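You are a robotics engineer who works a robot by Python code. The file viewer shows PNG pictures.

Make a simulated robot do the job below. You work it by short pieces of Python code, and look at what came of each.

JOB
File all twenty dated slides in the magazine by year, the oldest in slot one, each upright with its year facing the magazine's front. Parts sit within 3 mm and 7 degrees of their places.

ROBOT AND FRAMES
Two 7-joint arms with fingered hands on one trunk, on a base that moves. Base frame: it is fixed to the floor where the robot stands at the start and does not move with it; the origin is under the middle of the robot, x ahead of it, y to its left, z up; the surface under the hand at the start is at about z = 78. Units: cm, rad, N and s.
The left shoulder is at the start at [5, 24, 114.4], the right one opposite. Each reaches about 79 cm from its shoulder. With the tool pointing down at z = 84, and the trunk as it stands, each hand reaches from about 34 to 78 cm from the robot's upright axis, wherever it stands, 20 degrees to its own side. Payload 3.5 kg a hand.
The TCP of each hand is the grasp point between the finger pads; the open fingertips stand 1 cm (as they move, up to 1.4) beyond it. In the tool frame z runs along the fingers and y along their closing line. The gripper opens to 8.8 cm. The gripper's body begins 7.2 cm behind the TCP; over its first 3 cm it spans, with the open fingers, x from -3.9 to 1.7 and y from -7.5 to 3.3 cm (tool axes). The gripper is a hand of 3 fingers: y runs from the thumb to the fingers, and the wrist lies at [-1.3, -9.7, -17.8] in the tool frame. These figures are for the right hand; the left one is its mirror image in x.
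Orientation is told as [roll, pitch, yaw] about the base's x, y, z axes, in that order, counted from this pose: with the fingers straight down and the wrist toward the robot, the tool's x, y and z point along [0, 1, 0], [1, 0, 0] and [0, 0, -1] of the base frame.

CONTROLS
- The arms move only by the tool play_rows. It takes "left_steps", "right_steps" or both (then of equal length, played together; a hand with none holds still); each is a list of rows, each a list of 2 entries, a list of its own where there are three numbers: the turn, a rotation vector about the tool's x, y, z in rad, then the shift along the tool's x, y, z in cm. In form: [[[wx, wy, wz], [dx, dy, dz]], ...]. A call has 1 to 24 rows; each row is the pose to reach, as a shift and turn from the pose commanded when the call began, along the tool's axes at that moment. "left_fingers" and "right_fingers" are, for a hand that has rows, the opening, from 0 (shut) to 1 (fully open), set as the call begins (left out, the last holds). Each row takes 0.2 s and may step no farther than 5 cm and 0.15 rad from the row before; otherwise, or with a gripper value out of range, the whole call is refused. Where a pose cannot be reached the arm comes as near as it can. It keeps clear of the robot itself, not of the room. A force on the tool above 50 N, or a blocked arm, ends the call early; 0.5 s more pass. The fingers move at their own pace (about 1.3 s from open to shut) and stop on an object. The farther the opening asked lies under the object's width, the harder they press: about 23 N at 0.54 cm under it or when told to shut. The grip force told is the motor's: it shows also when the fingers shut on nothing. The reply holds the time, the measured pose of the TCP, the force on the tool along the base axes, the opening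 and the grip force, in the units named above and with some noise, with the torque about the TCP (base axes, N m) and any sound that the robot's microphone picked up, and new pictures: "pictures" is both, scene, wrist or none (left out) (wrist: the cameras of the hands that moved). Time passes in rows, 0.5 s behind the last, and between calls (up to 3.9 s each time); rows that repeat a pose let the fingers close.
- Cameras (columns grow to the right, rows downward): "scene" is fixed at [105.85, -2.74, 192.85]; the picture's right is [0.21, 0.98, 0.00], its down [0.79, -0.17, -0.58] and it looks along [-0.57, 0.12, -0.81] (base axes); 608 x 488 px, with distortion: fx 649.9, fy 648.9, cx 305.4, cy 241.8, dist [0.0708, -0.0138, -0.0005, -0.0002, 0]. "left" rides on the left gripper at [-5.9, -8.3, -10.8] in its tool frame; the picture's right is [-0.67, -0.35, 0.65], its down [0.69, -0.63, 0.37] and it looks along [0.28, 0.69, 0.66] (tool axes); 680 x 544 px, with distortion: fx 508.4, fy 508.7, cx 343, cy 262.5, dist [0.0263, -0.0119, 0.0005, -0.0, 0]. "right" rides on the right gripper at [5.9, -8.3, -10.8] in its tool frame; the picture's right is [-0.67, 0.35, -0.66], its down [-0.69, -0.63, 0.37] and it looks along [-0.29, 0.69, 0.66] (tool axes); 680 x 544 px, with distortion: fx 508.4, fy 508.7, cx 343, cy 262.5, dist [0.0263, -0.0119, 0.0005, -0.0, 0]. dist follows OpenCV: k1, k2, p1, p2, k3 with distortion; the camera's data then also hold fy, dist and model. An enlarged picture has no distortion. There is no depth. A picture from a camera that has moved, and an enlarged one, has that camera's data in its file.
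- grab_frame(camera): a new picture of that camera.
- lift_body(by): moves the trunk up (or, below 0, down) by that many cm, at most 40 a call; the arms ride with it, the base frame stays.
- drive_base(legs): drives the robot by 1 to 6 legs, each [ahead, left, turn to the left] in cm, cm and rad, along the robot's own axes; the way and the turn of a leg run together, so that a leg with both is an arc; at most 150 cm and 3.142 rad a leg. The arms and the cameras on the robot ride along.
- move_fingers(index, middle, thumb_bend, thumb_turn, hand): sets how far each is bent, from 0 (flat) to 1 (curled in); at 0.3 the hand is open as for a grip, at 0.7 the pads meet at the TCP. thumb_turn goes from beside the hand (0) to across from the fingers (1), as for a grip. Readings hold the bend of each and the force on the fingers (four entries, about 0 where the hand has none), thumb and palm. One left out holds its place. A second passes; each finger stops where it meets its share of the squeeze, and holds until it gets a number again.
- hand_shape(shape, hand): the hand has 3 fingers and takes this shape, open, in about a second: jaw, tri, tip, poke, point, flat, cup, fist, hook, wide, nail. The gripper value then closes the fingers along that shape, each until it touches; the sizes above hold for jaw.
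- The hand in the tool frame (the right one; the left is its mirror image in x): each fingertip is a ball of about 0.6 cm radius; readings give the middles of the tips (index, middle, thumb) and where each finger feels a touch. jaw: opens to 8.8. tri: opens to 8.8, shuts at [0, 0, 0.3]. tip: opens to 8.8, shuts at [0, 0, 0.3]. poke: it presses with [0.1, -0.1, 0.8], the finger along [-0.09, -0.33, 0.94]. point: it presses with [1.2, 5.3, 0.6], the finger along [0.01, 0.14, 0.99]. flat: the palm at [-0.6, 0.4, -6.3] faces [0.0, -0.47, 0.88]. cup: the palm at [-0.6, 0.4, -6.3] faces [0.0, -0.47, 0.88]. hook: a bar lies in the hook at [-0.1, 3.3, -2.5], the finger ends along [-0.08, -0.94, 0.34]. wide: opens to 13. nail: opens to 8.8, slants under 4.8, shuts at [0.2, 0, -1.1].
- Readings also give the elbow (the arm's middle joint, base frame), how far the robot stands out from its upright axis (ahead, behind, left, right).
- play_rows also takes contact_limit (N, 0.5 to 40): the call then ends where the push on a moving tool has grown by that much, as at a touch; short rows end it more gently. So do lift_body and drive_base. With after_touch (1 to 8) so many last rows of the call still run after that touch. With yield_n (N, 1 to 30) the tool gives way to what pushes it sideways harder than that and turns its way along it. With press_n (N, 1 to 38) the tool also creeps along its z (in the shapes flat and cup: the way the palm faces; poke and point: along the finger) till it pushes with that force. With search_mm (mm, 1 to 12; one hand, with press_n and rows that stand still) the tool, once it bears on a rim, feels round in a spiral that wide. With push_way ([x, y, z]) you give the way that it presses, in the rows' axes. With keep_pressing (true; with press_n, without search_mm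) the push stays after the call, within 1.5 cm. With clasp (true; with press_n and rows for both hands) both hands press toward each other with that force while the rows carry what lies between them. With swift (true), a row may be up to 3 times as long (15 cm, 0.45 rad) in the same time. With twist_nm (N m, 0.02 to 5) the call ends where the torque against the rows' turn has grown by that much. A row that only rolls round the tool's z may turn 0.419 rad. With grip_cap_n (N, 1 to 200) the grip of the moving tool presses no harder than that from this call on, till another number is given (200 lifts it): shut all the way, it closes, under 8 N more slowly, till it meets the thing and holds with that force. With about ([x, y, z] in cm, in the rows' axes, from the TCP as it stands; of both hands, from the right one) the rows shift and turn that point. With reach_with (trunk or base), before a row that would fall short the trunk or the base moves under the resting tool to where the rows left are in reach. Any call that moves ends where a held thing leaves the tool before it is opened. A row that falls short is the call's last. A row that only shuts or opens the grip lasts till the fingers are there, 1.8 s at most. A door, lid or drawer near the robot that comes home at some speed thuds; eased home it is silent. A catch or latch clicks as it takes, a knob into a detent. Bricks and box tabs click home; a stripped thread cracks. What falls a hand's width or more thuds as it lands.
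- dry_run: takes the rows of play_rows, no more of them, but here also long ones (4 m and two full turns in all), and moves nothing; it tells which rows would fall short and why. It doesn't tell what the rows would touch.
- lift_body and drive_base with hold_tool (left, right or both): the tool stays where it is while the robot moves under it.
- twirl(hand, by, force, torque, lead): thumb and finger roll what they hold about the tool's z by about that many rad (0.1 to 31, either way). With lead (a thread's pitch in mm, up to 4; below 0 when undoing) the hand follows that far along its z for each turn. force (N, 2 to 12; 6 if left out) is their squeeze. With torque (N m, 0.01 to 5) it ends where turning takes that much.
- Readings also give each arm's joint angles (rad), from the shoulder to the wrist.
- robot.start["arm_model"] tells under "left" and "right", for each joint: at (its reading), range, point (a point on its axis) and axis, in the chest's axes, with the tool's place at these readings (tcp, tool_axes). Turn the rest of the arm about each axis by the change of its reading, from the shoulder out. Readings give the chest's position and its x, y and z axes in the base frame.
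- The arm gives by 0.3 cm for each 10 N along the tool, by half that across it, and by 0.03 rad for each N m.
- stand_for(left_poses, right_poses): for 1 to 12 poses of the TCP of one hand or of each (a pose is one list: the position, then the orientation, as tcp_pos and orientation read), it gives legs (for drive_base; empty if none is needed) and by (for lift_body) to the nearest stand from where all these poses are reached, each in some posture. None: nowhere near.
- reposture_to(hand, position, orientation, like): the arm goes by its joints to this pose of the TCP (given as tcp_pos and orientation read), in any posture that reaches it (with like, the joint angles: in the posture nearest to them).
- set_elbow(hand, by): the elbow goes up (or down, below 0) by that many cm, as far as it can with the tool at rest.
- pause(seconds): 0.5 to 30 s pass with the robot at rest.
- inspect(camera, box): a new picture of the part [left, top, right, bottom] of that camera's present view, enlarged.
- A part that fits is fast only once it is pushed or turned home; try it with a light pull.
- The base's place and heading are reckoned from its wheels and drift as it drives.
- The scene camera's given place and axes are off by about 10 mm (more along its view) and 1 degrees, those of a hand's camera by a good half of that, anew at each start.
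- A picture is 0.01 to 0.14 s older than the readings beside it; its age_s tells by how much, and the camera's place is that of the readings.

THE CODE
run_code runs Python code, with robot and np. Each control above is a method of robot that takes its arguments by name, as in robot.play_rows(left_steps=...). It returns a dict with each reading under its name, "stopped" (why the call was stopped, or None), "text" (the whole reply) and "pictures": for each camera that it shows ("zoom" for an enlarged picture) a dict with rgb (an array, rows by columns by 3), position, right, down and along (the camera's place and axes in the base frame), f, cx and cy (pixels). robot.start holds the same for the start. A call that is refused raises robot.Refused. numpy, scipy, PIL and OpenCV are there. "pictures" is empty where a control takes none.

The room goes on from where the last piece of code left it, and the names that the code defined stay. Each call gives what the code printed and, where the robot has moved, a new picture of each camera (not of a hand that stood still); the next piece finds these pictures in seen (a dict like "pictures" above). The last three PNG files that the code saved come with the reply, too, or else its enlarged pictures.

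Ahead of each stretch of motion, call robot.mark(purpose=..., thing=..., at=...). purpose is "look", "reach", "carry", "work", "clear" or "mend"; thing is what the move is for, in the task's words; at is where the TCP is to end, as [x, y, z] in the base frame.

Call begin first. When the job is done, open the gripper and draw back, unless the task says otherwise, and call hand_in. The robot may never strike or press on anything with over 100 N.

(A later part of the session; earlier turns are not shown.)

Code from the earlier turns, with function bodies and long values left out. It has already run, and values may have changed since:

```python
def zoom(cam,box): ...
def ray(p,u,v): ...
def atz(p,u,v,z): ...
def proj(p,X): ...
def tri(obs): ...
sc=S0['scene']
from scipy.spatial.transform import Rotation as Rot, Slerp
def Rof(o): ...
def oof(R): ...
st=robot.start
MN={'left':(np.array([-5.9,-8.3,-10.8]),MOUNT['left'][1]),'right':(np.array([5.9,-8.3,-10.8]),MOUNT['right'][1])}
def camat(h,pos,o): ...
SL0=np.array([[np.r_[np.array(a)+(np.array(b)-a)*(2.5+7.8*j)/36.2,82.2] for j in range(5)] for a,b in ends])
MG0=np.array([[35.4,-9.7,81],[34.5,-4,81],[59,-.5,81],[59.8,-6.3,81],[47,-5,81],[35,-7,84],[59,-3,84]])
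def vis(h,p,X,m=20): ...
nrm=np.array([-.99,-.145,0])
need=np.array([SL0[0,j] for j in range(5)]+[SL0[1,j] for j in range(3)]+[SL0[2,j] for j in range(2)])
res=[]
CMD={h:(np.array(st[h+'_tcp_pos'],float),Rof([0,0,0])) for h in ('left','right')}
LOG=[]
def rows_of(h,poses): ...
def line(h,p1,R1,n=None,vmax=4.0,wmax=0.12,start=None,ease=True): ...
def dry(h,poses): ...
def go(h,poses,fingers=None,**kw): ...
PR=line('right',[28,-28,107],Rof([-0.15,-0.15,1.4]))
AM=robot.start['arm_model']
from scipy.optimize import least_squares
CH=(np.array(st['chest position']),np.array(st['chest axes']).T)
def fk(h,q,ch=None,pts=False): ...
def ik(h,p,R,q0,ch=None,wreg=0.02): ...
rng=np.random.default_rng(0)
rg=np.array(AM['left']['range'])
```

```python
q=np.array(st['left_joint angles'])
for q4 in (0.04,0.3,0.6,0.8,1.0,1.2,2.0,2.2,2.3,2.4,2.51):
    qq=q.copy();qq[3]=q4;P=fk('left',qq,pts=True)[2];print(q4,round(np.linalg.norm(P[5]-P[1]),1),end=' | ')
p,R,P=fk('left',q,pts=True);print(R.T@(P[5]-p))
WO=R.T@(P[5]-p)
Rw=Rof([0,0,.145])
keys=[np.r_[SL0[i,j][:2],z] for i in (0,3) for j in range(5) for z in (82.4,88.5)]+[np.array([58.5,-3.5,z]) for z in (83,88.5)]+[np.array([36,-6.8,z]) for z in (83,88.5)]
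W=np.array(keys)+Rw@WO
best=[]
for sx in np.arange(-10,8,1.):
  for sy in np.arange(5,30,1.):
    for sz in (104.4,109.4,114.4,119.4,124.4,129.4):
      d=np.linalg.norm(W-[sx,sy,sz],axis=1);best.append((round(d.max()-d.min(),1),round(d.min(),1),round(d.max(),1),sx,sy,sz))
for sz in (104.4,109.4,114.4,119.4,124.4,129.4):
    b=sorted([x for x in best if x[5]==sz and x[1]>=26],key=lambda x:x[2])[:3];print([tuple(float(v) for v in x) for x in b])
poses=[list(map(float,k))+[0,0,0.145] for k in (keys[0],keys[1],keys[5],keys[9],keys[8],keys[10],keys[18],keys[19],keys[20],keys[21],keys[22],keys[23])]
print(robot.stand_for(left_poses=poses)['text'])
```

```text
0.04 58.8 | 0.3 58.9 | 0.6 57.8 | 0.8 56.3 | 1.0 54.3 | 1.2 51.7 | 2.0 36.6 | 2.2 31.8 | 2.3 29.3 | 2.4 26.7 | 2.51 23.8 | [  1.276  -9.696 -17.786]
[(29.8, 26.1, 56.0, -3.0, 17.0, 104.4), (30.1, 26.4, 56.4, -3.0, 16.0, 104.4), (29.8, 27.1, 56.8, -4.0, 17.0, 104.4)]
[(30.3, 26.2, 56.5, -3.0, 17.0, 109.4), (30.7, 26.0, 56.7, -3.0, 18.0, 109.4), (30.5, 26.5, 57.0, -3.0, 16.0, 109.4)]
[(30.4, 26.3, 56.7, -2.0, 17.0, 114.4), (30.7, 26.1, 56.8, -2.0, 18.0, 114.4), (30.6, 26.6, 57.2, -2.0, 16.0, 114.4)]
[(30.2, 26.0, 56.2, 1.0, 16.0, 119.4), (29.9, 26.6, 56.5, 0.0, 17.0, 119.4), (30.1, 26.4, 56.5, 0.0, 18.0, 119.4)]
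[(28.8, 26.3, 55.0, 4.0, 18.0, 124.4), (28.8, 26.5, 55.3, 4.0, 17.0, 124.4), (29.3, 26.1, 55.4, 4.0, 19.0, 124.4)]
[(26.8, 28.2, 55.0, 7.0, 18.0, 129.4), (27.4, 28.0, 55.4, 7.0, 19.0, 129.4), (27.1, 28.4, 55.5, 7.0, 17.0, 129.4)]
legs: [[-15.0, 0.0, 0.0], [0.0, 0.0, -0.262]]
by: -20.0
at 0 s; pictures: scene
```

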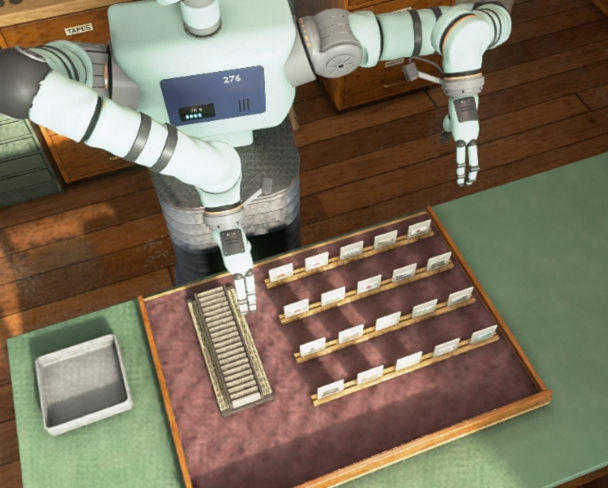

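```python
def bestik(h,p,R,ch,seeds):
    rg=np.array(AM[h]['range']);out=[]
    for s in seeds:
        q,e=ik(h,np.array(p,float),R,np.array(s),ch)
        if e<0.05: out.append((float(np.minimum(q-rg[:,0],rg[:,1]-q)[[0,1,2,4,5,6]].min()),q,fk(h,q,ch,True)[2][3]))
    return max(out,key=lambda o:o[0]) if out else None
seeds=[[0.28,0.222,-0.763,2.0,0.6,-2.0,1.79],[1.078,0.3,-0.9,1.5,0.675,-1.761,1.649],[-0.089,1.0,0.3,2.297,1.0,-1.5,1.264],[0.6,0.7,-0.9,2.0,0.8,-1.6,1.9]]
K=[[34.5,7.8,82.4],[34.5,7.8,88.5],[32,23,88.5],[29.6,38.5,88.5],[56.3,43,82.4],[60.8,11.7,82.4],[58.5,-3.5,82.8],[36,-6.8,82.8],[36,-6.8,88.5]]
for d in ([0,0,14],[-3,0,14],[0,-8,14],[-3,-8,14],[-3,-12,10],[-6,-8,0]):
    ch=(CH[0]+np.array(d),CH[1]);print(d)
    for k in K:
        b=bestik('left',k,Rw,ch,seeds)
        print('   ',k,None if b is None else (round(b[0],2),b[1].round(2),b[2].round(0)))
```

```text
[0, 0, 14]
    [34.5, 7.8, 82.4] (0.9, array([ 0.44,  0.49, -1.17,  1.95,  0.4 , -1.84,  2.06]), array([ 16.,  35., 102.]))
    [34.5, 7.8, 88.5] (0.77, array([ 0.43,  0.48, -1.06,  2.14,  0.55, -2.09,  2.05]), array([ 16.,  35., 102.]))
    [32, 23, 88.5] (1.09, array([-0.06,  0.76, -0.58,  2.35,  0.41, -1.6 ,  1.52]), array([  3.,  44., 106.]))
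    [29.6, 38.5, 88.5] (1.0, array([-0.05,  1.56, -0.78,  2.27,  0.17, -0.91,  1.96]), array([  6.,  54., 126.]))
    [56.3, 43, 82.4] (1.32, array([ 0.6 ,  0.92, -0.72,  1.13,  0.93, -0.69,  0.75]), array([ 21.,  45., 112.]))
    [60.8, 11.7, 82.4] (0.78, array([ 0.96,  0.38, -1.06,  1.02,  0.62, -1.11,  1.51]), array([ 30.,  29., 110.]))
    [58.5, -3.5, 82.8] (0.38, array([ 1.14, -0.02, -1.19,  0.65,  0.63, -1.14,  1.69]), array([ 31.,  15., 112.]))
    [36, -6.8, 82.8] (0.46, array([ 0.65,  0.06, -1.25,  1.54,  0.47, -1.95,  2.19]), array([ 21.,  21., 102.]))
    [36, -6.8, 88.5] (0.52, array([ 0.87,  0.13, -1.34,  1.71,  0.85, -2.21,  2.48]), array([ 26.,  22., 106.]))
[-3, 0, 14]
    [34.5, 7.8, 82.4] (0.9, array([ 0.52,  0.49, -1.15,  1.88,  0.44, -1.79,  2.03]), array([ 16.,  35., 103.]))
    [34.5, 7.8, 88.5] (0.83, array([ 0.51,  0.49, -1.04,  2.07,  0.6 , -2.03,  2.03]), array([ 16.,  35., 103.]))
    [32, 23, 88.5] (1.18, array([ 0.05,  0.78, -0.6 ,  2.28,  0.48, -1.61,  1.55]), array([  3.,  44., 106.]))
    [29.6, 38.5, 88.5] (1.06, array([ 0.02,  1.51, -0.75,  2.21,  0.31, -0.9 ,  1.83]), array([  4.,  54., 124.]))
    [56.3, 43, 82.4] (1.23, array([ 0.69,  0.83, -0.69,  0.95,  1.01, -0.68,  0.59]), array([ 20.,  43., 112.]))
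    [60.8, 11.7, 82.4] (0.7, array([ 1.05,  0.3 , -1.06,  0.78,  0.65, -0.97,  1.39]), array([ 29.,  26., 112.]))
    [58.5, -3.5, 82.8] None
    [36, -6.8, 82.8] (0.48, array([ 0.76,  0.08, -1.28,  1.46,  0.55, -1.88,  2.2 ]), array([ 21.,  21., 104.]))
    [36, -6.8, 88.5] (0.53, array([ 0.9 ,  0.13, -1.3 ,  1.64,  0.82, -2.11,  2.38]), array([ 24.,  22., 107.]))
[0, -8, 14]
    [34.5, 7.8, 82.4] (1.01, array([ 0.38,  0.75, -1.12,  2.07,  0.37, -1.66,  1.99]), array([ 15.,  34., 106.]))
    [34.5, 7.8, 88.5] (0.98, array([ 0.39,  0.77, -1.02,  2.26,  0.55, -1.88,  2.  ]), array([ 15.,  35., 106.]))
    [32, 23, 88.5] (1.09, array([ 0.17,  1.34, -0.9 ,  2.33,  0.37, -1.26,  1.91]), array([  9.,  45., 119.]))
    [29.6, 38.5, 88.5] (0.84, array([-0.09,  1.72, -0.82,  2.08, -0.1 , -0.57,  2.14]), array([  7.,  46., 131.]))
    [56.3, 43, 82.4] (1.28, array([ 0.61,  0.88, -0.53,  0.84,  1.26, -0.64,  0.17]), array([ 21.,  37., 112.]))
    [60.8, 11.7, 82.4] (0.96, array([ 0.9 ,  0.56, -1.02,  1.12,  0.66, -1.02,  1.4 ]), array([ 29.,  26., 111.]))
    [58.5, -3.5, 82.8] (0.64, array([ 0.99,  0.24, -1.08,  1.01,  0.59, -1.24,  1.65]), array([ 30.,  16., 110.]))
    [36, -6.8, 82.8] (0.7, array([ 0.56,  0.3 , -1.21,  1.78,  0.46, -1.93,  2.13]), array([ 20.,  21., 102.]))
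    [36, -6.8, 88.5] (0.69, array([ 0.56,  0.29, -1.12,  1.95,  0.6 , -2.17,  2.15]), array([ 20.,  21., 102.]))
[-3, -8, 14]
    [34.5, 7.8, 82.4] (1.05, array([ 0.44,  0.73, -1.1 ,  2.  ,  0.42, -1.61,  1.95]), array([ 13.,  33., 106.]))
    [34.5, 7.8, 88.5] (1.03, array([ 0.46,  0.77, -1.  ,  2.19,  0.6 , -1.83,  1.97]), array([ 14.,  34., 107.]))
    [32, 23, 88.5] (1.2, array([ 0.2 ,  1.28, -0.83,  2.26,  0.47, -1.25,  1.81]), array([  7.,  44., 118.]))
    [29.6, 38.5, 88.5] (0.93, array([-0.12,  1.64, -0.66,  2.02,  0.18, -0.55,  1.82]), array([  3.,  46., 128.]))
    [56.3, 43, 82.4] (1.17, array([ 0.76,  0.76, -0.46,  0.55,  1.35, -0.64, -0.08]), array([ 22.,  33., 112.]))
    [60.8, 11.7, 82.4] (0.88, array([ 0.97,  0.48, -1.03,  0.9 ,  0.7 , -0.92,  1.28]), array([ 27.,  23., 111.]))
    [58.5, -3.5, 82.8] (0.57, array([ 1.06,  0.17, -1.07,  0.78,  0.6 , -1.1 ,  1.53]), array([ 28.,  14., 111.]))
    [36, -6.8, 82.8] (0.7, array([ 0.61,  0.3 , -1.18,  1.71,  0.48, -1.86,  2.07]), array([ 18.,  21., 103.]))
    [36, -6.8, 88.5] (0.71, array([ 0.64,  0.3 , -1.11,  1.88,  0.64, -2.09,  2.12]), array([ 19.,  21., 103.]))
[-3, -12, 10]
    [34.5, 7.8, 82.4] (1.1, array([ 0.4 ,  0.88, -0.99,  2.16,  0.51, -1.62,  1.9 ]), array([ 12.,  33., 105.]))
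    [34.5, 7.8, 88.5] (1.03, array([ 0.45,  0.93, -0.9 ,  2.33,  0.73, -1.83,  1.95]), array([ 13.,  34., 106.]))
    [32, 23, 88.5] (1.12, array([ 0.06,  1.45, -0.61,  2.31,  0.57, -1.12,  1.72]), array([  5.,  42., 119.]))
    [29.6, 38.5, 88.5] (0.79, array([-0.36,  0.73,  0.44,  1.99,  1.17, -1.22,  0.37]), array([ -8.,  33., 105.]))
    [56.3, 43, 82.4] (1.22, array([ 0.78,  0.82, -0.34,  0.52,  1.4 , -0.76, -0.18]), array([ 22.,  31., 110.]))
    [60.8, 11.7, 82.4] (1.03, array([ 0.94,  0.63, -0.95,  1.09,  0.8 , -1.01,  1.23]), array([ 27.,  24., 109.]))
    [58.5, -3.5, 82.8] (0.73, array([ 0.99,  0.33, -0.94,  1.08,  0.65, -1.28,  1.5 ]), array([ 28.,  15., 107.]))
    [36, -6.8, 82.8] (0.84, array([ 0.6 ,  0.43, -1.12,  1.93,  0.6 , -1.97,  2.08]), array([ 18.,  21., 100.]))
    [36, -6.8, 88.5] (0.64, array([ 0.6 ,  0.4 , -0.99,  2.07,  0.76, -2.23,  2.1 ]), array([18., 20., 99.]))
[-6, -8, 0]
    [34.5, 7.8, 82.4] (0.8, array([ 0.64,  0.82, -0.91,  2.29,  0.95, -2.06,  2.07]), array([16., 35., 96.]))
    [34.5, 7.8, 88.5] (0.57, array([ 0.76,  0.85, -0.82,  2.39,  1.27, -2.3 ,  2.23]), array([18., 35., 99.]))
    [32, 23, 88.5] (1.23, array([ 0.15,  1.27, -0.24,  2.46,  1.11, -1.63,  1.62]), array([  4.,  45., 105.]))
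    [29.6, 38.5, 88.5] (1.02, array([-0.12,  0.66,  0.58,  2.21,  1.37, -1.84,  0.7 ]), array([-5., 36., 92.]))
    [56.3, 43, 82.4] (1.39, array([ 0.8 ,  0.99, -0.45,  0.93,  1.33, -1.01,  0.34]), array([ 18.,  38., 103.]))
    [60.8, 11.7, 82.4] (1.01, array([ 1.08,  0.61, -0.84,  1.16,  0.94, -1.31,  1.25]), array([ 26.,  26., 102.]))
    [58.5, -3.5, 82.8] (0.67, array([ 1.16,  0.27, -0.82,  1.07,  0.79, -1.52,  1.48]), array([ 28.,  16., 101.]))
    [36, -6.8, 82.8] (0.51, array([ 0.89,  0.37, -1.08,  1.98,  1.07, -2.35,  2.35]), array([23., 21., 94.]))
    [36, -6.8, 88.5] (0.29, array([ 0.55, -0.09, -0.62,  2.04,  0.67, -2.57,  1.77]), array([13., 10., 88.]))
at 0 s; pictures: none, as the robot has not moved
```

```python
robot.mark(purpose='reach',thing='slides in the racks',at=[35.9,38,122.6])
r=robot.lift_body(by=12)
print(r['text'])
ST1=r
```

```text
t: 2.0
left_tcp_pos: [35.85, 38.08, 122.28]
left_orientation: [-0.005, -0.001, -0.001]
left_contact_force: [-0.5, -0.8, 1.0]
left_ft_torque: [-0.04, 0.01, 0.01]
left_gripper_width: 8.76
left_gripper_force: 0.1
left_shape: jaw
left_bend: [0.3, 0.3, 0.3, 0.97]
left_finger forces: [0.1, 0.0, 0.0, 0.0, 0.0, 0.0]
left_fingertips: [[-0.49, 4.88, 0.21], [0.95, 4.96, 0.29], [-0.02, -4.99, 0.13]]
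left_joint angles: [-0.243, 1.681, 0.702, 2.203, 2.007, -1.578, 1.127]
left_elbow: [2.97, 54.07, 131.71]
right_tcp_pos: [47.36, -1.04, 113.67]
right_orientation: [0.001, 0.009, 0.0]
right_contact_force: [0.7, -0.1, 0.0]
right_ft_torque: [0.02, -0.02, 0.01]
right_gripper_width: 8.77
right_gripper_force: 0.0
right_shape: jaw
right_bend: [0.3, 0.3, 0.3, 0.97]
right_finger forces: [0.1, 0.1, 0.0, 0.0, 0.1, 0.1]
right_fingertips: [[0.5, 4.84, 0.22], [-0.94, 4.97, 0.28], [0.0, -5.0, 0.07]]
right_joint angles: [2.166, 0.651, -1.946, 1.873, -2.112, 1.147, -1.679]
right_elbow: [28.99, -25.79, 146.2]
trunk travel left (down, up): [-34.5, 11.0]
robot x, y, heading: [-0.05, 0.02, 0.001]
stands out: [53.7, 23.0, 61.0, 32.4]
chest position: [-1.75, 0.21, 127.0]
chest axes: [[0.9994, -0.0001, -0.0358], [0.0, 1.0, -0.0017], [0.0358, 0.0017, 0.9994]]
at 2 s; pictures: scene, right, left
```

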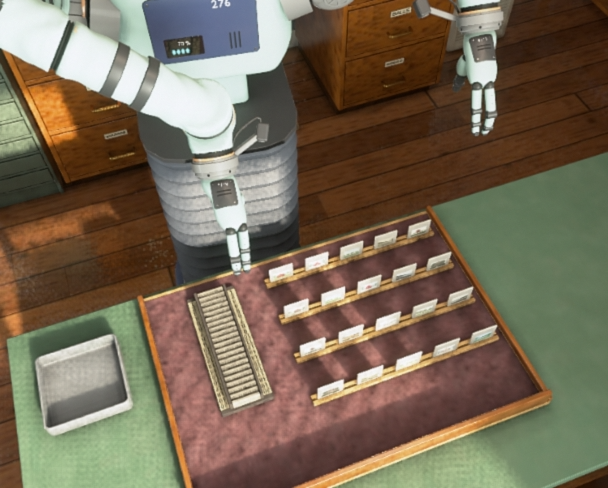

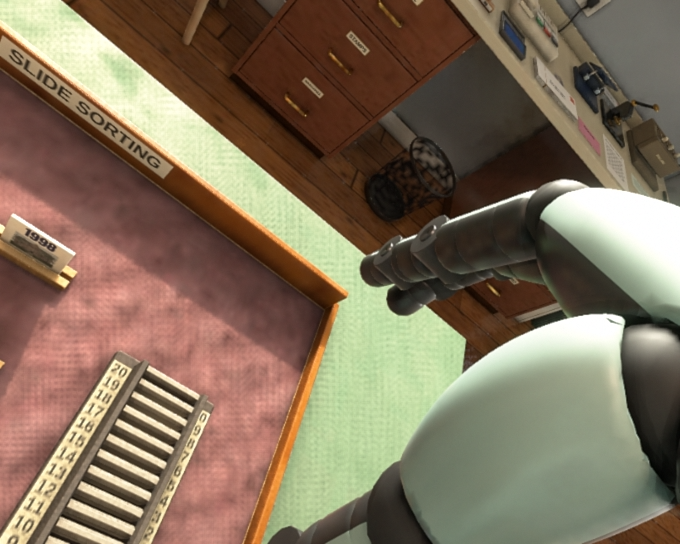

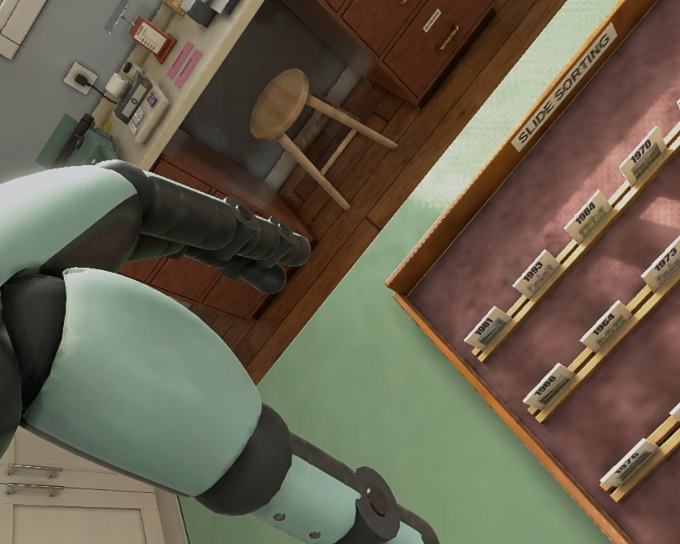

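```python
S1={k:v for k,v in seen.items()}
for h in ('left','right'):
    R=Rof(ST1[h+'_orientation']);p=S1[h]
    print(h,R.T@(p['position']-ST1[h+'_tcp_pos']),(R.T@np.stack([p['right'],p['down'],p['along']],1)).ravel())
for uv in [(10,339),(136,298),(250,259),(435,206),(600,155)]: print(atz(sc,*uv,77.5))
CH=(np.array(ST1['chest position']),np.array(ST1['chest axes']).T)
for d,th in (([1.5,-7,0],0),([1.5,-8,0],-0.06)):
    Z=Rot.from_euler('z',th).as_matrix()
    ch=(Z@CH[0]+np.array(d),Z@CH[1]);print(d,th)
    for k in K:
        b=bestik('left',k,Rw,ch,seeds)
        print('   ',k,None if b is None else (round(b[0],2),b[1].round(2),b[2].round(0)))
zb=zoom('scene',[140,150,340,310])
```

```text
left [ -5.772  -8.123 -10.829] [-0.669  0.686  0.287 -0.35  -0.631  0.692  0.655  0.363  0.662]
right [  5.851  -8.427 -10.759] [-0.671 -0.684 -0.287  0.345 -0.63   0.696 -0.657  0.368  0.659]
[ 35.731 -46.095  77.5  ]
[ 31.712 -21.876  77.5  ]
[27.213  2.432 77.5  ]
[21.899 45.782 77.5  ]
[15.612 88.72  77.5  ]
[1.5, -7, 0] 0
    [34.5, 7.8, 82.4] (1.01, array([ 0.36,  0.72, -1.14,  2.06,  0.45, -1.71,  1.99]), array([ 14.,  34., 104.]))
    [34.5, 7.8, 88.5] (0.93, array([ 0.12,  0.53, -0.76,  2.23,  0.49, -1.91,  1.66]), array([  8.,  31., 100.]))
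    [32, 23, 88.5] (1.15, array([ 0.14,  1.29, -0.88,  2.34,  0.49, -1.32,  1.85]), array([  8.,  45., 117.]))
    [29.6, 38.5, 88.5] (0.86, array([-0.15,  1.7 , -0.76,  2.11,  0.13, -0.58,  1.91]), array([  4.,  47., 129.]))
    [56.3, 43, 82.4] (1.25, array([ 0.58,  0.85, -0.56,  0.81,  1.25, -0.68,  0.2 ]), array([ 21.,  37., 111.]))
    [60.8, 11.7, 82.4] (0.9, array([ 0.86,  0.5 , -1.04,  1.04,  0.71, -1.02,  1.36]), array([ 28.,  26., 110.]))
    [58.5, -3.5, 82.8] (0.58, array([ 0.95,  0.17, -1.09,  0.91,  0.63, -1.21,  1.6 ]), array([ 29.,  16., 110.]))
    [36, -6.8, 82.8] (0.67, array([ 0.53,  0.27, -1.23,  1.76,  0.54, -1.95,  2.15]), array([ 20.,  21., 101.]))
    [36, -6.8, 88.5] (0.65, array([ 0.53,  0.25, -1.13,  1.92,  0.68, -2.19,  2.16]), array([ 20.,  21., 101.]))
[1.5, -8, 0] -0.06
    [34.5, 7.8, 82.4] (1.04, array([ 0.08,  0.64, -0.85,  2.1 ,  0.33, -1.65,  1.74]), array([  9.,  32., 102.]))
    [34.5, 7.8, 88.5] (0.97, array([ 0.05,  0.59, -0.71,  2.28,  0.49, -1.89,  1.68]), array([  9.,  31., 101.]))
    [32, 23, 88.5] (1.02, array([ 0.12,  1.41, -0.95,  2.36,  0.41, -1.25,  1.98]), array([ 10.,  45., 120.]))
    [29.6, 38.5, 88.5] (0.79, array([-0.29,  1.78, -0.73,  2.1 , -0.09, -0.56,  2.19]), array([  7.,  46., 131.]))
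    [56.3, 43, 82.4] (1.34, array([ 0.5 ,  0.94, -0.57,  0.86,  1.31, -0.64,  0.2 ]), array([ 21.,  37., 112.]))
    [60.8, 11.7, 82.4] (1.01, array([ 0.8 ,  0.61, -1.02,  1.14,  0.71, -1.04,  1.4 ]), array([ 29.,  27., 110.]))
    [58.5, -3.5, 82.8] (0.71, array([ 0.93,  0.31, -1.16,  1.05,  0.68, -1.25,  1.7 ]), array([ 31.,  17., 110.]))
    [36, -6.8, 82.8] (0.72, array([ 0.57,  0.37, -1.28,  1.83,  0.62, -1.99,  2.28]), array([ 23.,  21., 103.]))
    [36, -6.8, 88.5] (0.64, array([ 0.45,  0.3 , -1.06,  1.98,  0.65, -2.22,  2.15]), array([ 19.,  20., 101.]))
at 2 s; pictures: 030_zoom.png
```

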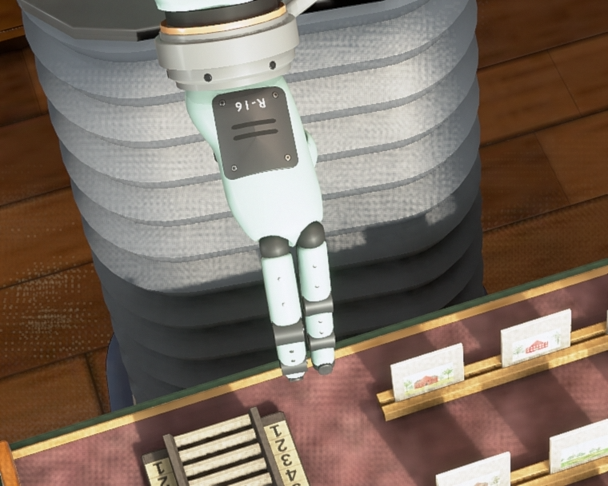

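```python
robot.mark(purpose='reach',thing='slides and magazine',at=[37.4,30.5,122.3])
r=robot.drive_base(legs=[[1.5,-7.5,0]])
print(r['text']);ST2=r
```

```text
t: 3.7
left_tcp_pos: [37.38, 30.02, 122.71]
left_orientation: [0.002, -0.001, -0.002]
left_contact_force: [-0.2, 0.0, 1.2]
left_ft_torque: [-0.03, -0.02, 0.0]
left_gripper_width: 8.76
left_gripper_force: 0.0
left_shape: jaw
left_bend: [0.3, 0.3, 0.3, 0.97]
left_finger forces: [0.0, 0.0, 0.0, 0.0, 0.1, 0.0]
left_fingertips: [[-0.49, 4.88, 0.21], [0.95, 4.96, 0.29], [-0.02, -4.99, 0.13]]
left_joint angles: [-0.243, 1.679, 0.707, 2.204, 2.009, -1.583, 1.129]
left_elbow: [4.32, 46.38, 131.68]
right_tcp_pos: [48.79, -9.09, 113.95]
right_orientation: [0.008, 0.003, -0.001]
right_contact_force: [0.6, -0.1, -0.6]
right_ft_torque: [0.0, -0.01, -0.01]
right_gripper_width: 8.77
right_gripper_force: 0.0
right_shape: jaw
right_bend: [0.3, 0.3, 0.3, 0.97]
right_finger forces: [0.0, 0.1, 0.0, 0.0, 0.0, 0.0]
right_fingertips: [[0.5, 4.84, 0.22], [-0.94, 4.97, 0.28], [0.0, -5.0, 0.07]]
right_joint angles: [2.169, 0.653, -1.946, 1.874, -2.114, 1.148, -1.677]
right_elbow: [30.54, -33.76, 146.33]
trunk travel left (down, up): [-34.4, 11.0]
robot x, y, heading: [1.29, -7.73, -0.001]
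stands out: [53.8, 23.9, 60.4, 33.1]
chest position: [-0.14, -7.84, 126.98]
chest axes: [[0.9993, 0.0005, -0.0367], [-0.0004, 1.0, 0.0034], [0.0367, -0.0034, 0.9993]]
at 4 s; pictures: scene, right, left
```

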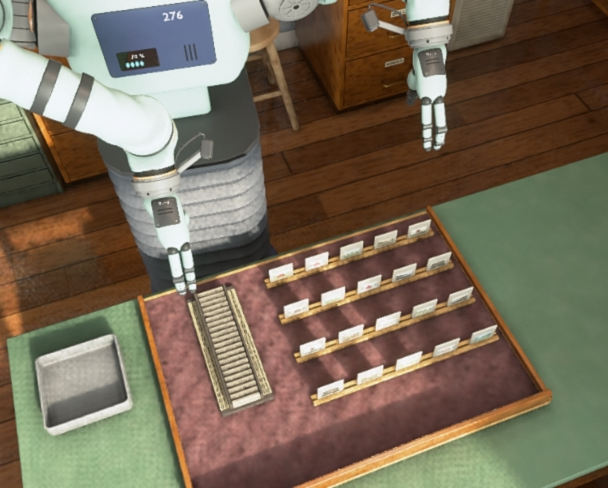

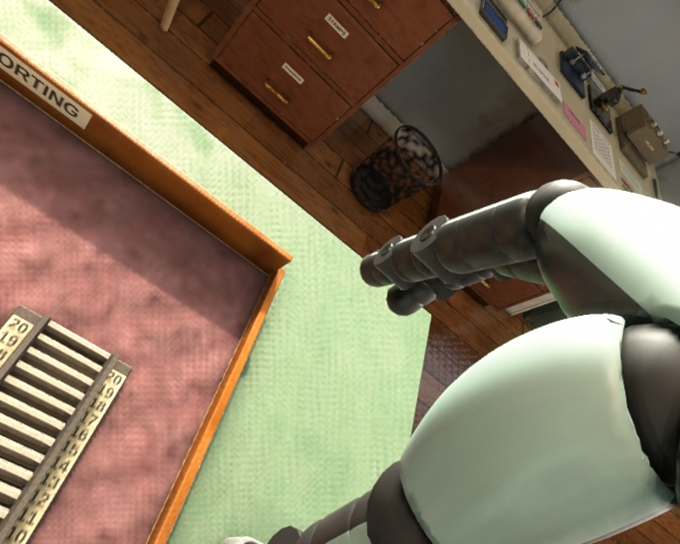

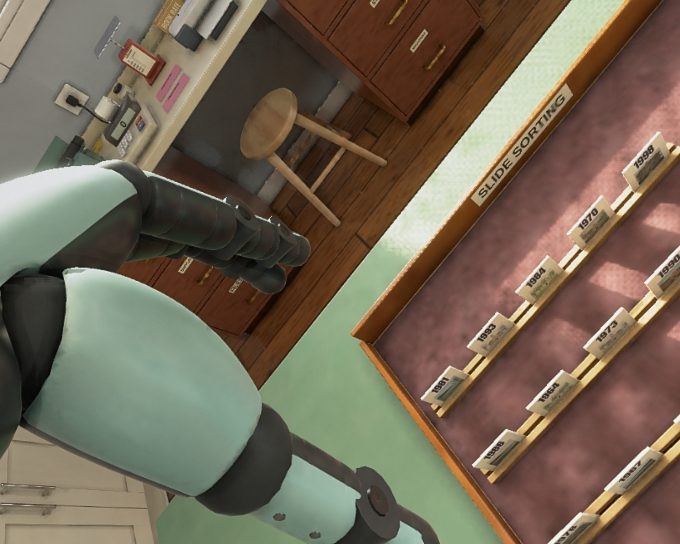

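```python
S2={k:v for k,v in seen.items()}
CH=(np.array(ST2['chest position']),np.array(ST2['chest axes']).T)
for h in ('left','right'):
    p=S2[h];C=np.stack([p['right'],p['down'],p['along']],1);R=C@MN[h][1].T
    print(h,p['position']-R@MN[h][0],oof(R),fk(h,ST2[h+'_joint angles'])[0])
CMD={'left':(np.array([37.35,30.15,122.55]),Rof([0,0,-0.001])),'right':(np.array([48.8,-9.0,113.85]),Rof([0,0,-0.001]))}
sh=fk('right',ST2['right_joint angles'],pts=True)[2][1];print(sh)
WOr=WO*np.array([-1,1,1])
res=[]
for x in range(22,40,2):
  for y in range(-34,-19,2):
    for z in (98,101,104,107):
      for yaw in np.arange(0.8,1.6,0.1):
        for pit in (0,-0.15,-0.3):
         for rol in (0,0.15,-0.15,-0.3):
          o=[rol,pit,yaw]
          dw=np.linalg.norm(np.array([x,y,z])+Rof(o)@WOr-sh)
          if dw<25.5: continue
          p=camat('right',[x,y,z],o)
          d=p['position']-need; c=(d@nrm)/np.linalg.norm(d,axis=1)
          v=vis('right',p,need,12); m=vis('right',p,MG0,8)
          res.append((int((v&(c>0.15)).sum()),int(m.sum()),round(float(c.min()),2),x,y,z,rol,pit,round(float(yaw),2),round(float(dw),1)))
res.sort(key=lambda r:(-(r[0]+r[1]),-r[2]))
for r in res[:25]:
    t=dry('right',line('right',r[3:6],Rof(r[6:9]),n=12,ease=False)).split('\n')[0]
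    print(r,t[:170])
```

```text
left [ 37.44   30.094 122.561] [ 0.004 -0.002 -0.002] [ 37.232  29.854 122.903]
right [ 48.83   -9.195 113.799] [ 0.007  0.005 -0.001] [ 48.604  -9.205 114.055]
[  5.338 -31.143 129.736]
(10, 7, 0.35, 22, -34, 98, -0.3, -0.3, 1.4, 26.4) right hand would fall short: row 5, 6, 7, 8, 9, 10, 11, 12 (row 5: joint 5 at its end (1 is at the shoulder); short by 3.0 cm and 0.105 rad; another posture of the arm re
(10, 7, 0.33, 24, -32, 98, -0.3, -0.3, 1.4, 26.1) right hand would fall short: row 5, 6, 7, 8, 9, 10, 11, 12 (row 5: joint 5 at its end (1 is at the shoulder); short by 2.7 cm and 0.105 rad; another posture of the arm re
(10, 7, 0.32, 24, -34, 101, -0.15, -0.3, 1.3, 25.8) right hand would fall short: row 6, 7, 8, 9, 10, 11, 12 (row 6: joint 4, 5 at its end (1 is at the shoulder); short by 2.9 cm and 0.105 rad; another posture of the arm re
(10, 7, 0.32, 24, -32, 98, -0.3, -0.3, 1.5, 27.1) right hand would fall short: row 5, 6, 7, 8, 9, 10, 11, 12 (row 5: joint 5 at its end (1 is at the shoulder); short by 1.9 cm and 0.087 rad; another posture of the arm re
(10, 7, 0.31, 24, -34, 101, -0.3, -0.3, 1.5, 26.4) right hand would fall short: row 5, 6, 7, 8, 9, 10, 11, 12 (row 5: joint 4, 5 at its end (1 is at the shoulder); short by 0.5 cm and 0.017 rad; another posture of the arm
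(10, 7, 0.3, 26, -30, 98, -0.3, -0.3, 1.5, 27.1) right hand would fall short: row 5, 6, 7, 8, 9, 10, 11, 12 (row 5: joint 5 at its end (1 is at the shoulder); short by 1.4 cm and 0.07 rad; another posture of the arm rea
(10, 7, 0.3, 26, -28, 98, -0.3, -0.3, 1.5, 26.2) right hand would fall short: row 5, 6, 7, 8, 9, 10, 11, 12 (row 5: joint 5 at its end (1 is at the shoulder); short by 1.6 cm and 0.07 rad; another posture of the arm rea
(10, 7, 0.29, 26, -34, 98, -0.3, -0.3, 1.5, 29.2) right hand would fall short: row 7, 8, 9, 10, 11, 12 (row 7: joint 4, 5, 7 at its end (1 is at the shoulder); short by 3.0 cm and 0.122 rad; another posture of the arm re
(10, 7, 0.29, 26, -34, 101, -0.3, -0.3, 1.5, 27.5) right hand would fall short: row 6, 7, 8, 9, 10, 11, 12 (row 6: joint 4, 5 at its end (1 is at the shoulder); short by 2.1 cm and 0.087 rad; another posture of the arm re
(10, 7, 0.29, 26, -34, 104, -0.3, -0.3, 1.5, 26.0) right hand would fall short: row 6, 7, 8, 9, 10, 11, 12 (row 6: joint 4, 5, 7 at its end (1 is at the shoulder); short by 1.1 cm and 0.035 rad; another posture of the arm
(10, 7, 0.29, 26, -32, 98, -0.3, -0.3, 1.5, 28.1) right hand would fall short: row 5, 6, 7, 8, 9, 10, 11, 12 (row 5: joint 5 at its end (1 is at the shoulder); short by 1.0 cm and 0.035 rad; another posture of the arm re
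(10, 7, 0.29, 26, -32, 101, -0.15, -0.3, 1.4, 26.8) right hand would fall short: row 6, 7, 8, 9, 10, 11, 12 (row 6: joint 4, 5 at its end (1 is at the shoulder); short by 0.6 cm and 0.017 rad; another posture of the arm re
(10, 7, 0.29, 26, -32, 101, -0.3, -0.3, 1.5, 26.3) right hand would fall short: row 6, 7, 8, 9, 10, 11, 12 (row 6: joint 4, 5 at its end (1 is at the shoulder); short by 1.9 cm and 0.07 rad; another posture of the arm rea
(10, 7, 0.29, 26, -30, 101, -0.15, -0.3, 1.4, 25.8) right hand would fall short: row 7, 8, 9, 10, 11, 12 (row 7: joint 4, 7 at its end (1 is at the shoulder); short by 2.0 cm and 0.07 rad; another posture of the arm reache
(10, 7, 0.28, 26, -34, 101, -0.15, -0.3, 1.4, 28.0) right hand would fall short: row 6, 7, 8, 9, 10, 11, 12 (row 6: joint 4, 5 at its end (1 is at the shoulder); short by 0.7 cm and 0.017 rad; another posture of the arm re
(10, 7, 0.28, 26, -34, 104, 0, -0.3, 1.2, 26.3) right hand would fall short: row 7, 8, 9, 10, 11, 12 (row 7: joint 4, 5 at its end (1 is at the shoulder); short by 3.2 cm and 0.105 rad; another posture of the arm reach
(10, 7, 0.28, 26, -34, 104, -0.15, -0.3, 1.4, 26.5) right hand would fall short: row 6, 7, 8, 9, 10, 11, 12 (row 6: joint 4, 5 at its end (1 is at the shoulder); short by 1.0 cm and 0.035 rad; another posture of the arm re
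(10, 7, 0.28, 26, -32, 104, 0, -0.3, 1.3, 26.3) right hand would fall short: row 7, 8, 9, 10, 11, 12 (row 7: joint 4, 5 at its end (1 is at the shoulder); short by 2.1 cm and 0.07 rad; another posture of the arm reache
(10, 7, 0.28, 28, -28, 98, -0.3, -0.3, 1.5, 27.5) right hand would fall short: row 5, 6, 7, 8, 9, 10, 11, 12 (row 5: joint 5 at its end (1 is at the shoulder); short by 0.9 cm and 0.052 rad; another posture of the arm re
(10, 7, 0.28, 28, -26, 98, -0.3, -0.3, 1.5, 26.7) right hand would fall short: row 5, 6, 7, 8, 9, 10, 11, 12 (row 5: joint 5 at its end (1 is at the shoulder); short by 1.3 cm and 0.07 rad; another posture of the arm rea
(10, 7, 0.28, 28, -24, 98, -0.3, -0.3, 1.5, 26.1) right hand would fall short: row 5, 6, 7, 8, 9, 10, 11, 12 (row 5: joint 5 at its end (1 is at the shoulder); short by 1.2 cm and 0.07 rad; another posture of the arm rea
(10, 7, 0.27, 26, -34, 104, 0, -0.3, 1.3, 27.5) right hand would fall short: row 8, 9, 10, 11, 12 (row 8: joint 4, 7 at its end (1 is at the shoulder); short by 2.9 cm and 0.122 rad; another posture of the arm reaches 
(10, 7, 0.27, 26, -34, 104, -0.15, -0.3, 1.5, 27.7) right hand would fall short: row 7, 8, 9, 10, 11, 12 (row 7: joint 4, 7 at its end (1 is at the shoulder); short by 0.9 cm and 0.052 rad; another posture of the arm reach
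(10, 7, 0.27, 26, -34, 107, 0, -0.3, 1.3, 26.3) right hand would fall short: row 7, 8, 9, 10, 11, 12 (row 7: joint 4, 5 at its end (1 is at the shoulder); short by 2.1 cm and 0.07 rad; another posture of the arm reache
(10, 7, 0.27, 26, -34, 107, -0.15, -0.3, 1.5, 26.5) right hand would fall short: row 7, 8, 9, 10, 11, 12 (row 7: joint 4, 5 at its end (1 is at the shoulder); short by 3.1 cm and 0.122 rad; another posture of the arm reach
at 4 s; pictures: scene
```

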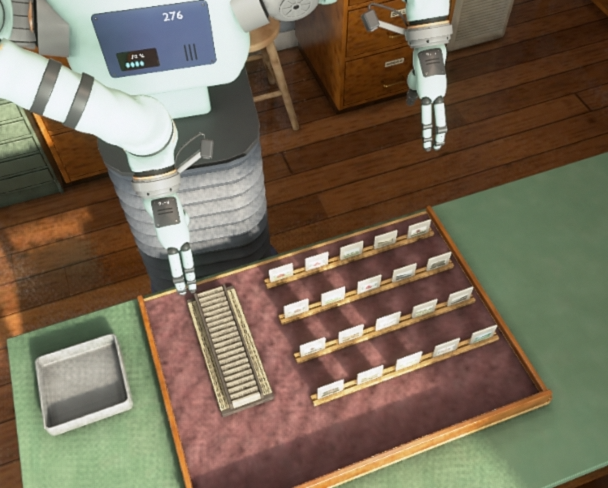

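```python
import time
res=[]
t0=time.time()
for x in range(24,42,3):
  for y in range(-34,-17,3):
    for z in (98,102,106,110):
      for yaw in np.arange(0.0,1.4,0.15):
        for pit in (0.3,0.15,0,-0.15,-0.3,-0.45):
         for rol in (0,0.15,0.3,0.45,0.6,0.75):
          o=[rol,pit,yaw]
          dw=np.linalg.norm(np.array([x,y,z])+Rof(o)@WOr-sh)
          if dw<25.5: continue
          p=camat('right',[x,y,z],o)
          d=p['position']-need; c=(d@nrm)/np.linalg.norm(d,axis=1)
          if c.min()<0.19: continue
          v=vis('right',p,need,12)
          if v.sum()<10: continue
          m=vis('right',p,MG0,8)
          res.append((int(v.sum()),int(m.sum()),round(float(c.min()),2),x,y,z,rol,pit,round(float(yaw),2),round(float(dw),1)))
res.sort(key=lambda r:(-(r[0]+r[1]),r[8],-r[2]))
print(len(res),time.time()-t0)
n=0
for r in res[:120]:
    t=dry('right',line('right',r[3:6],Rof(r[6:9]),n=12,ease=False)).split('\n')[0]
    if 'every' in t: print(r,t[:100]);n+=1
    if n>25:break
print(time.time()-t0)
```

```text
2299 4.731912851333618
(10, 7, 0.29, 24, -25, 98, 0.6, 0, 0.6, 26.0) every row is in reach
(10, 7, 0.27, 24, -31, 98, 0.75, 0, 0.6, 31.1) every row is in reach
(10, 7, 0.27, 24, -28, 98, 0.75, 0, 0.6, 29.7) every row is in reach
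(10, 7, 0.27, 27, -34, 102, 0.75, -0.45, 0.6, 34.8) every row is in reach
(10, 7, 0.27, 27, -31, 102, 0.75, -0.45, 0.6, 33.0) every row is in reach
(10, 7, 0.27, 27, -31, 106, 0.75, -0.45, 0.6, 30.6) every row is in reach
(10, 7, 0.27, 27, -28, 102, 0.75, -0.45, 0.6, 31.4) every row is in reach
(10, 7, 0.26, 24, -34, 98, 0.75, 0, 0.6, 32.8) every row is in reach
(10, 7, 0.26, 27, -34, 106, 0.75, -0.45, 0.6, 32.5) every row is in reach
(10, 7, 0.26, 27, -34, 110, 0.75, -0.45, 0.6, 30.6) every row is in reach
(10, 7, 0.25, 24, -28, 98, 0.75, 0.15, 0.6, 29.4) every row is in reach
(10, 7, 0.25, 27, -25, 98, 0.6, 0, 0.6, 28.0) every row is in reach
(10, 7, 0.24, 30, -28, 102, 0.75, -0.45, 0.6, 33.2) every row is in reach
(10, 7, 0.23, 27, -34, 98, 0.75, 0, 0.6, 34.5) every row is in reach
(10, 7, 0.23, 27, -31, 98, 0.75, 0, 0.6, 32.9) every row is in reach
(10, 7, 0.23, 27, -28, 98, 0.75, 0, 0.6, 31.6) every row is in reach
(10, 7, 0.23, 30, -28, 106, 0.75, -0.45, 0.6, 30.8) every row is in reach
(10, 7, 0.22, 24, -28, 106, 0.75, 0.3, 0.6, 25.7) every row is in reach
(10, 7, 0.22, 27, -25, 98, 0.75, 0.15, 0.6, 30.4) every row is in reach
(10, 7, 0.22, 27, -22, 98, 0.75, 0.15, 0.6, 29.7) every row is in reach
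(10, 7, 0.22, 30, -34, 106, 0.75, -0.3, 0.6, 33.5) every row is in reach
(10, 7, 0.22, 30, -31, 110, 0.75, -0.3, 0.6, 30.0) every row is in reach
(10, 7, 0.22, 30, -28, 110, 0.75, -0.3, 0.6, 28.3) every row is in reach
(10, 7, 0.22, 30, -25, 106, 0.75, -0.3, 0.6, 28.7) every row is in reach
(10, 7, 0.21, 27, -28, 98, 0.75, 0.15, 0.6, 31.5) every row is in reach
(10, 7, 0.21, 27, -25, 102, 0.75, 0.15, 0.6, 28.2) every row is in reach
15.29618763923645
at 4 s; pictures: scene
```

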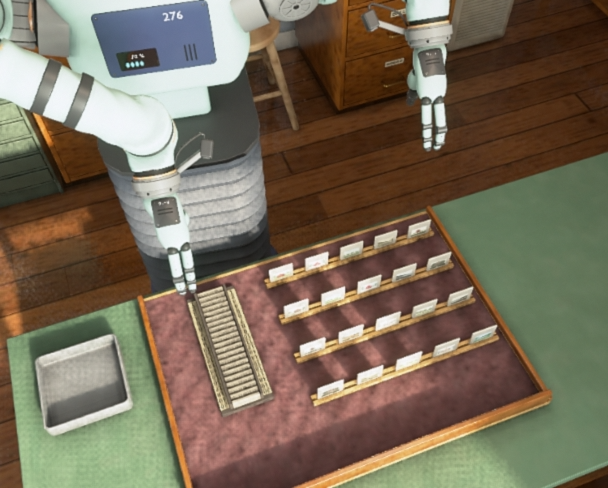

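```python
def go2(PL,PR,lf=None,rf=None,**kw):
    a={'left_steps':rows_of('left',PL),'right_steps':rows_of('right',PR)}
    if lf is not None:a['left_fingers']=lf
    if rf is not None:a['right_fingers']=rf
    r=robot.play_rows(**a,**kw)
    for h,P in (('left',PL),('right',PR)):
        CMD[h]=(np.array(P[-1][0],float),P[-1][1]) if not r['stopped'] else (np.array(r[h+'_tcp_pos'],float),Rof(r[h+'_orientation']))
    LOG.append(('both',dict(CMD),{k:v for k,v in r.items() if k!='pictures'}))
    return r
PR=line('right',[27,-29,98],Rof([0.75,0,0.6]),n=16)
PL=line('left',[38,17,102],Rof([0,0,0.145]),n=16)
t=robot.dry_run(left_steps=rows_of('left',PL),right_steps=rows_of('right',PR))['text'];print(t)
if 'short' not in t:
    robot.mark(purpose='reach',thing='slides in the racks (right hand clears the magazine)',at=[38,17,102])
    r=go2(PL,PR,lf=0.3);print(r['text']);ST3=r
```

```text
every row is in reach
left fingertips at the last pose, as now bent (base frame): [[42.9, 17.4, 101.9], [42.8, 18.8, 101.8], [33.0, 16.5, 102.0]]
right fingertips at the last pose, as now bent (base frame): [[30.6, -25.5, 98.3], [31.2, -26.2, 97.3], [22.6, -31.4, 98.1]]
t: 8.1
left_tcp_pos: [37.81, 17.2, 102.07]
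left_orientation: [-0.003, -0.005, 0.146]
left_contact_force: [-0.7, -0.7, 0.6]
left_ft_torque: [0.01, -0.03, -0.01]
left_gripper_width: 2.79
left_gripper_force: 0.1
left_shape: jaw
left_bend: [0.58, 0.59, 0.57, 1.0]
left_finger forces: [0.0, 0.0, 0.1, 0.1, 0.0, 0.0]
left_fingertips: [[-0.49, 1.92, 0.27], [0.94, 1.96, 0.27], [0.04, -2.02, 0.18]]
left_joint angles: [-1.07, 2.557, 0.707, 2.381, 0.895, -1.065, 2.428]
left_elbow: [21.13, 35.26, 141.45]
right_tcp_pos: [26.65, -28.51, 98.18]
right_orientation: [0.753, -0.006, 0.599]
right_contact_force: [-0.2, 0.0, 0.1]
right_ft_torque: [-0.01, -0.05, 0.01]
right_gripper_width: 8.77
right_gripper_force: 0.1
right_shape: jaw
right_bend: [0.3, 0.3, 0.3, 0.97]
right_finger forces: [0.0, 0.1, 0.0, 0.0, 0.0, 0.0]
right_fingertips: [[0.5, 4.84, 0.22], [-0.94, 4.97, 0.28], [0.0, -5.0, 0.07]]
right_joint angles: [1.517, 1.555, -2.393, 2.241, -2.52, -0.386, -1.676]
right_elbow: [16.88, -58.36, 134.18]
left joints allow a turn about the tool's z of: [1.745, -0.175]
right joints allow a turn about the tool's z of: [6.283, -2.618]
trunk travel left (down, up): [-34.4, 11.0]
robot x, y, heading: [1.28, -7.68, -0.001]
stands out: [41.3, 23.9, 49.8, 58.8]
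chest position: [-0.41, -7.53, 127.02]
chest axes: [[0.9994, 0.0007, -0.0348], [-0.0006, 1.0, 0.0004], [0.0348, -0.0004, 0.9994]]
at 8 s; pictures: scene, right, left
```

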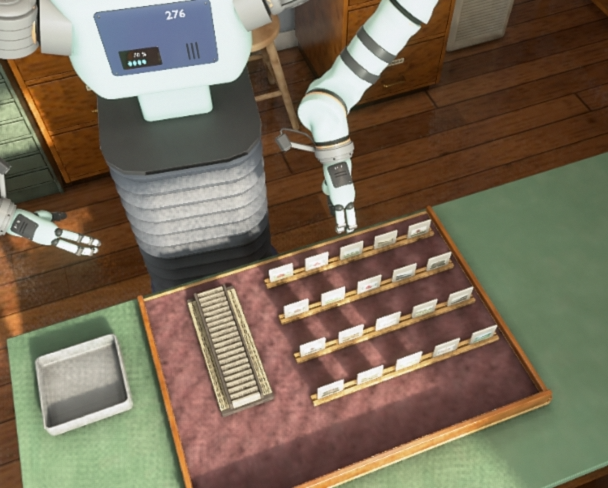

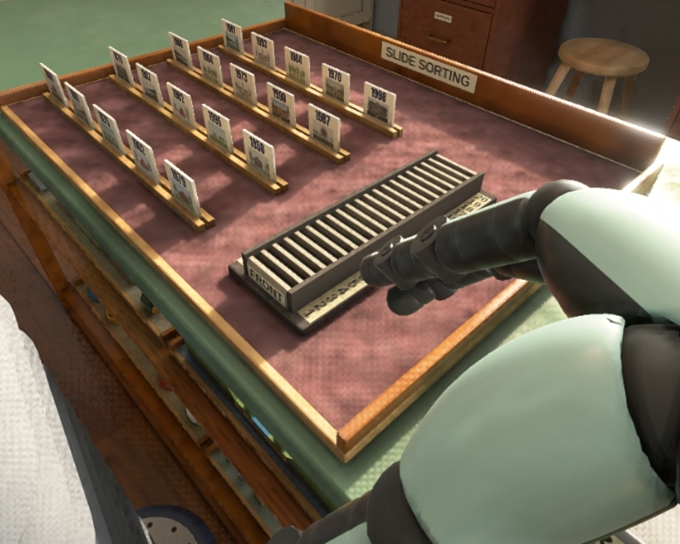

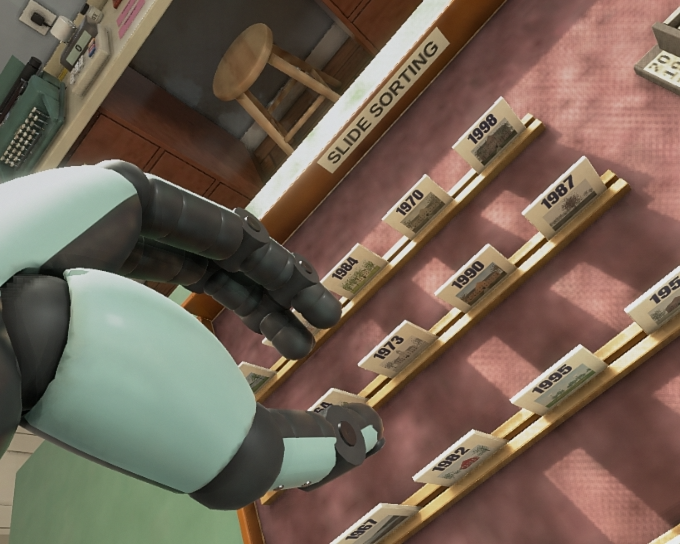

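```python
S3={k:v for k,v in seen.items()}
za=zoom('right',[25,50,140,165])
zb=zoom('right',[110,110,225,225])
zc=zoom('right',[160,75,290,185])
```

```text
at 8 s; pictures: 126_zoom.png, 127_zoom.png, 128_zoom.png
```

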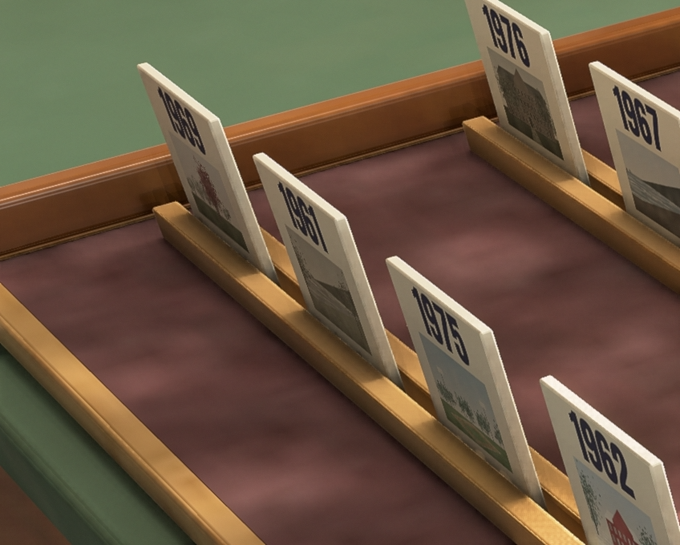

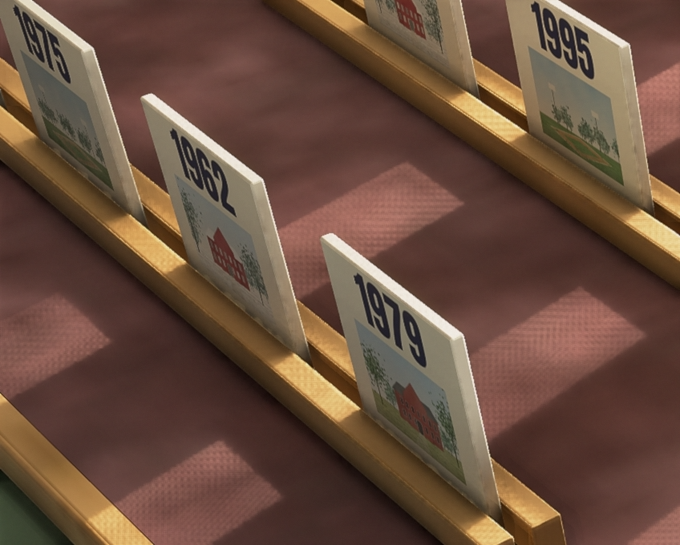

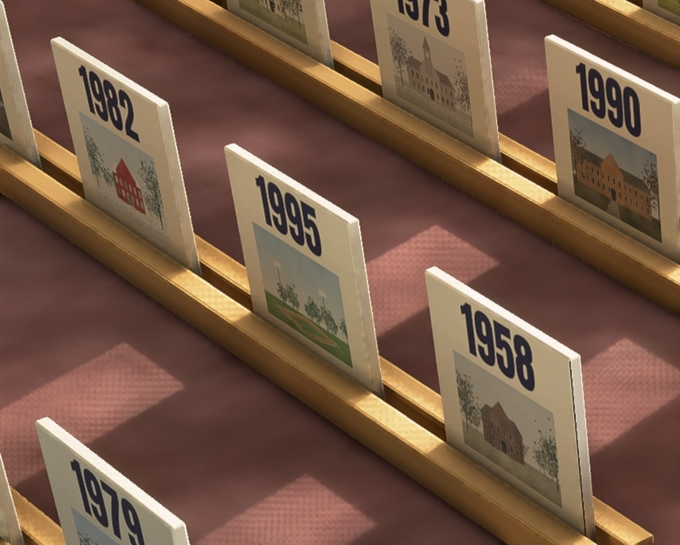

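```python
zd=zoom('right',[222,225,362,337])
ze=zoom('right',[380,135,505,235])
zf=zoom('left',[240,240,440,480])
```

```text
at 8 s; pictures: 129_zoom.png, 130_zoom.png, 131_zoom.png
```

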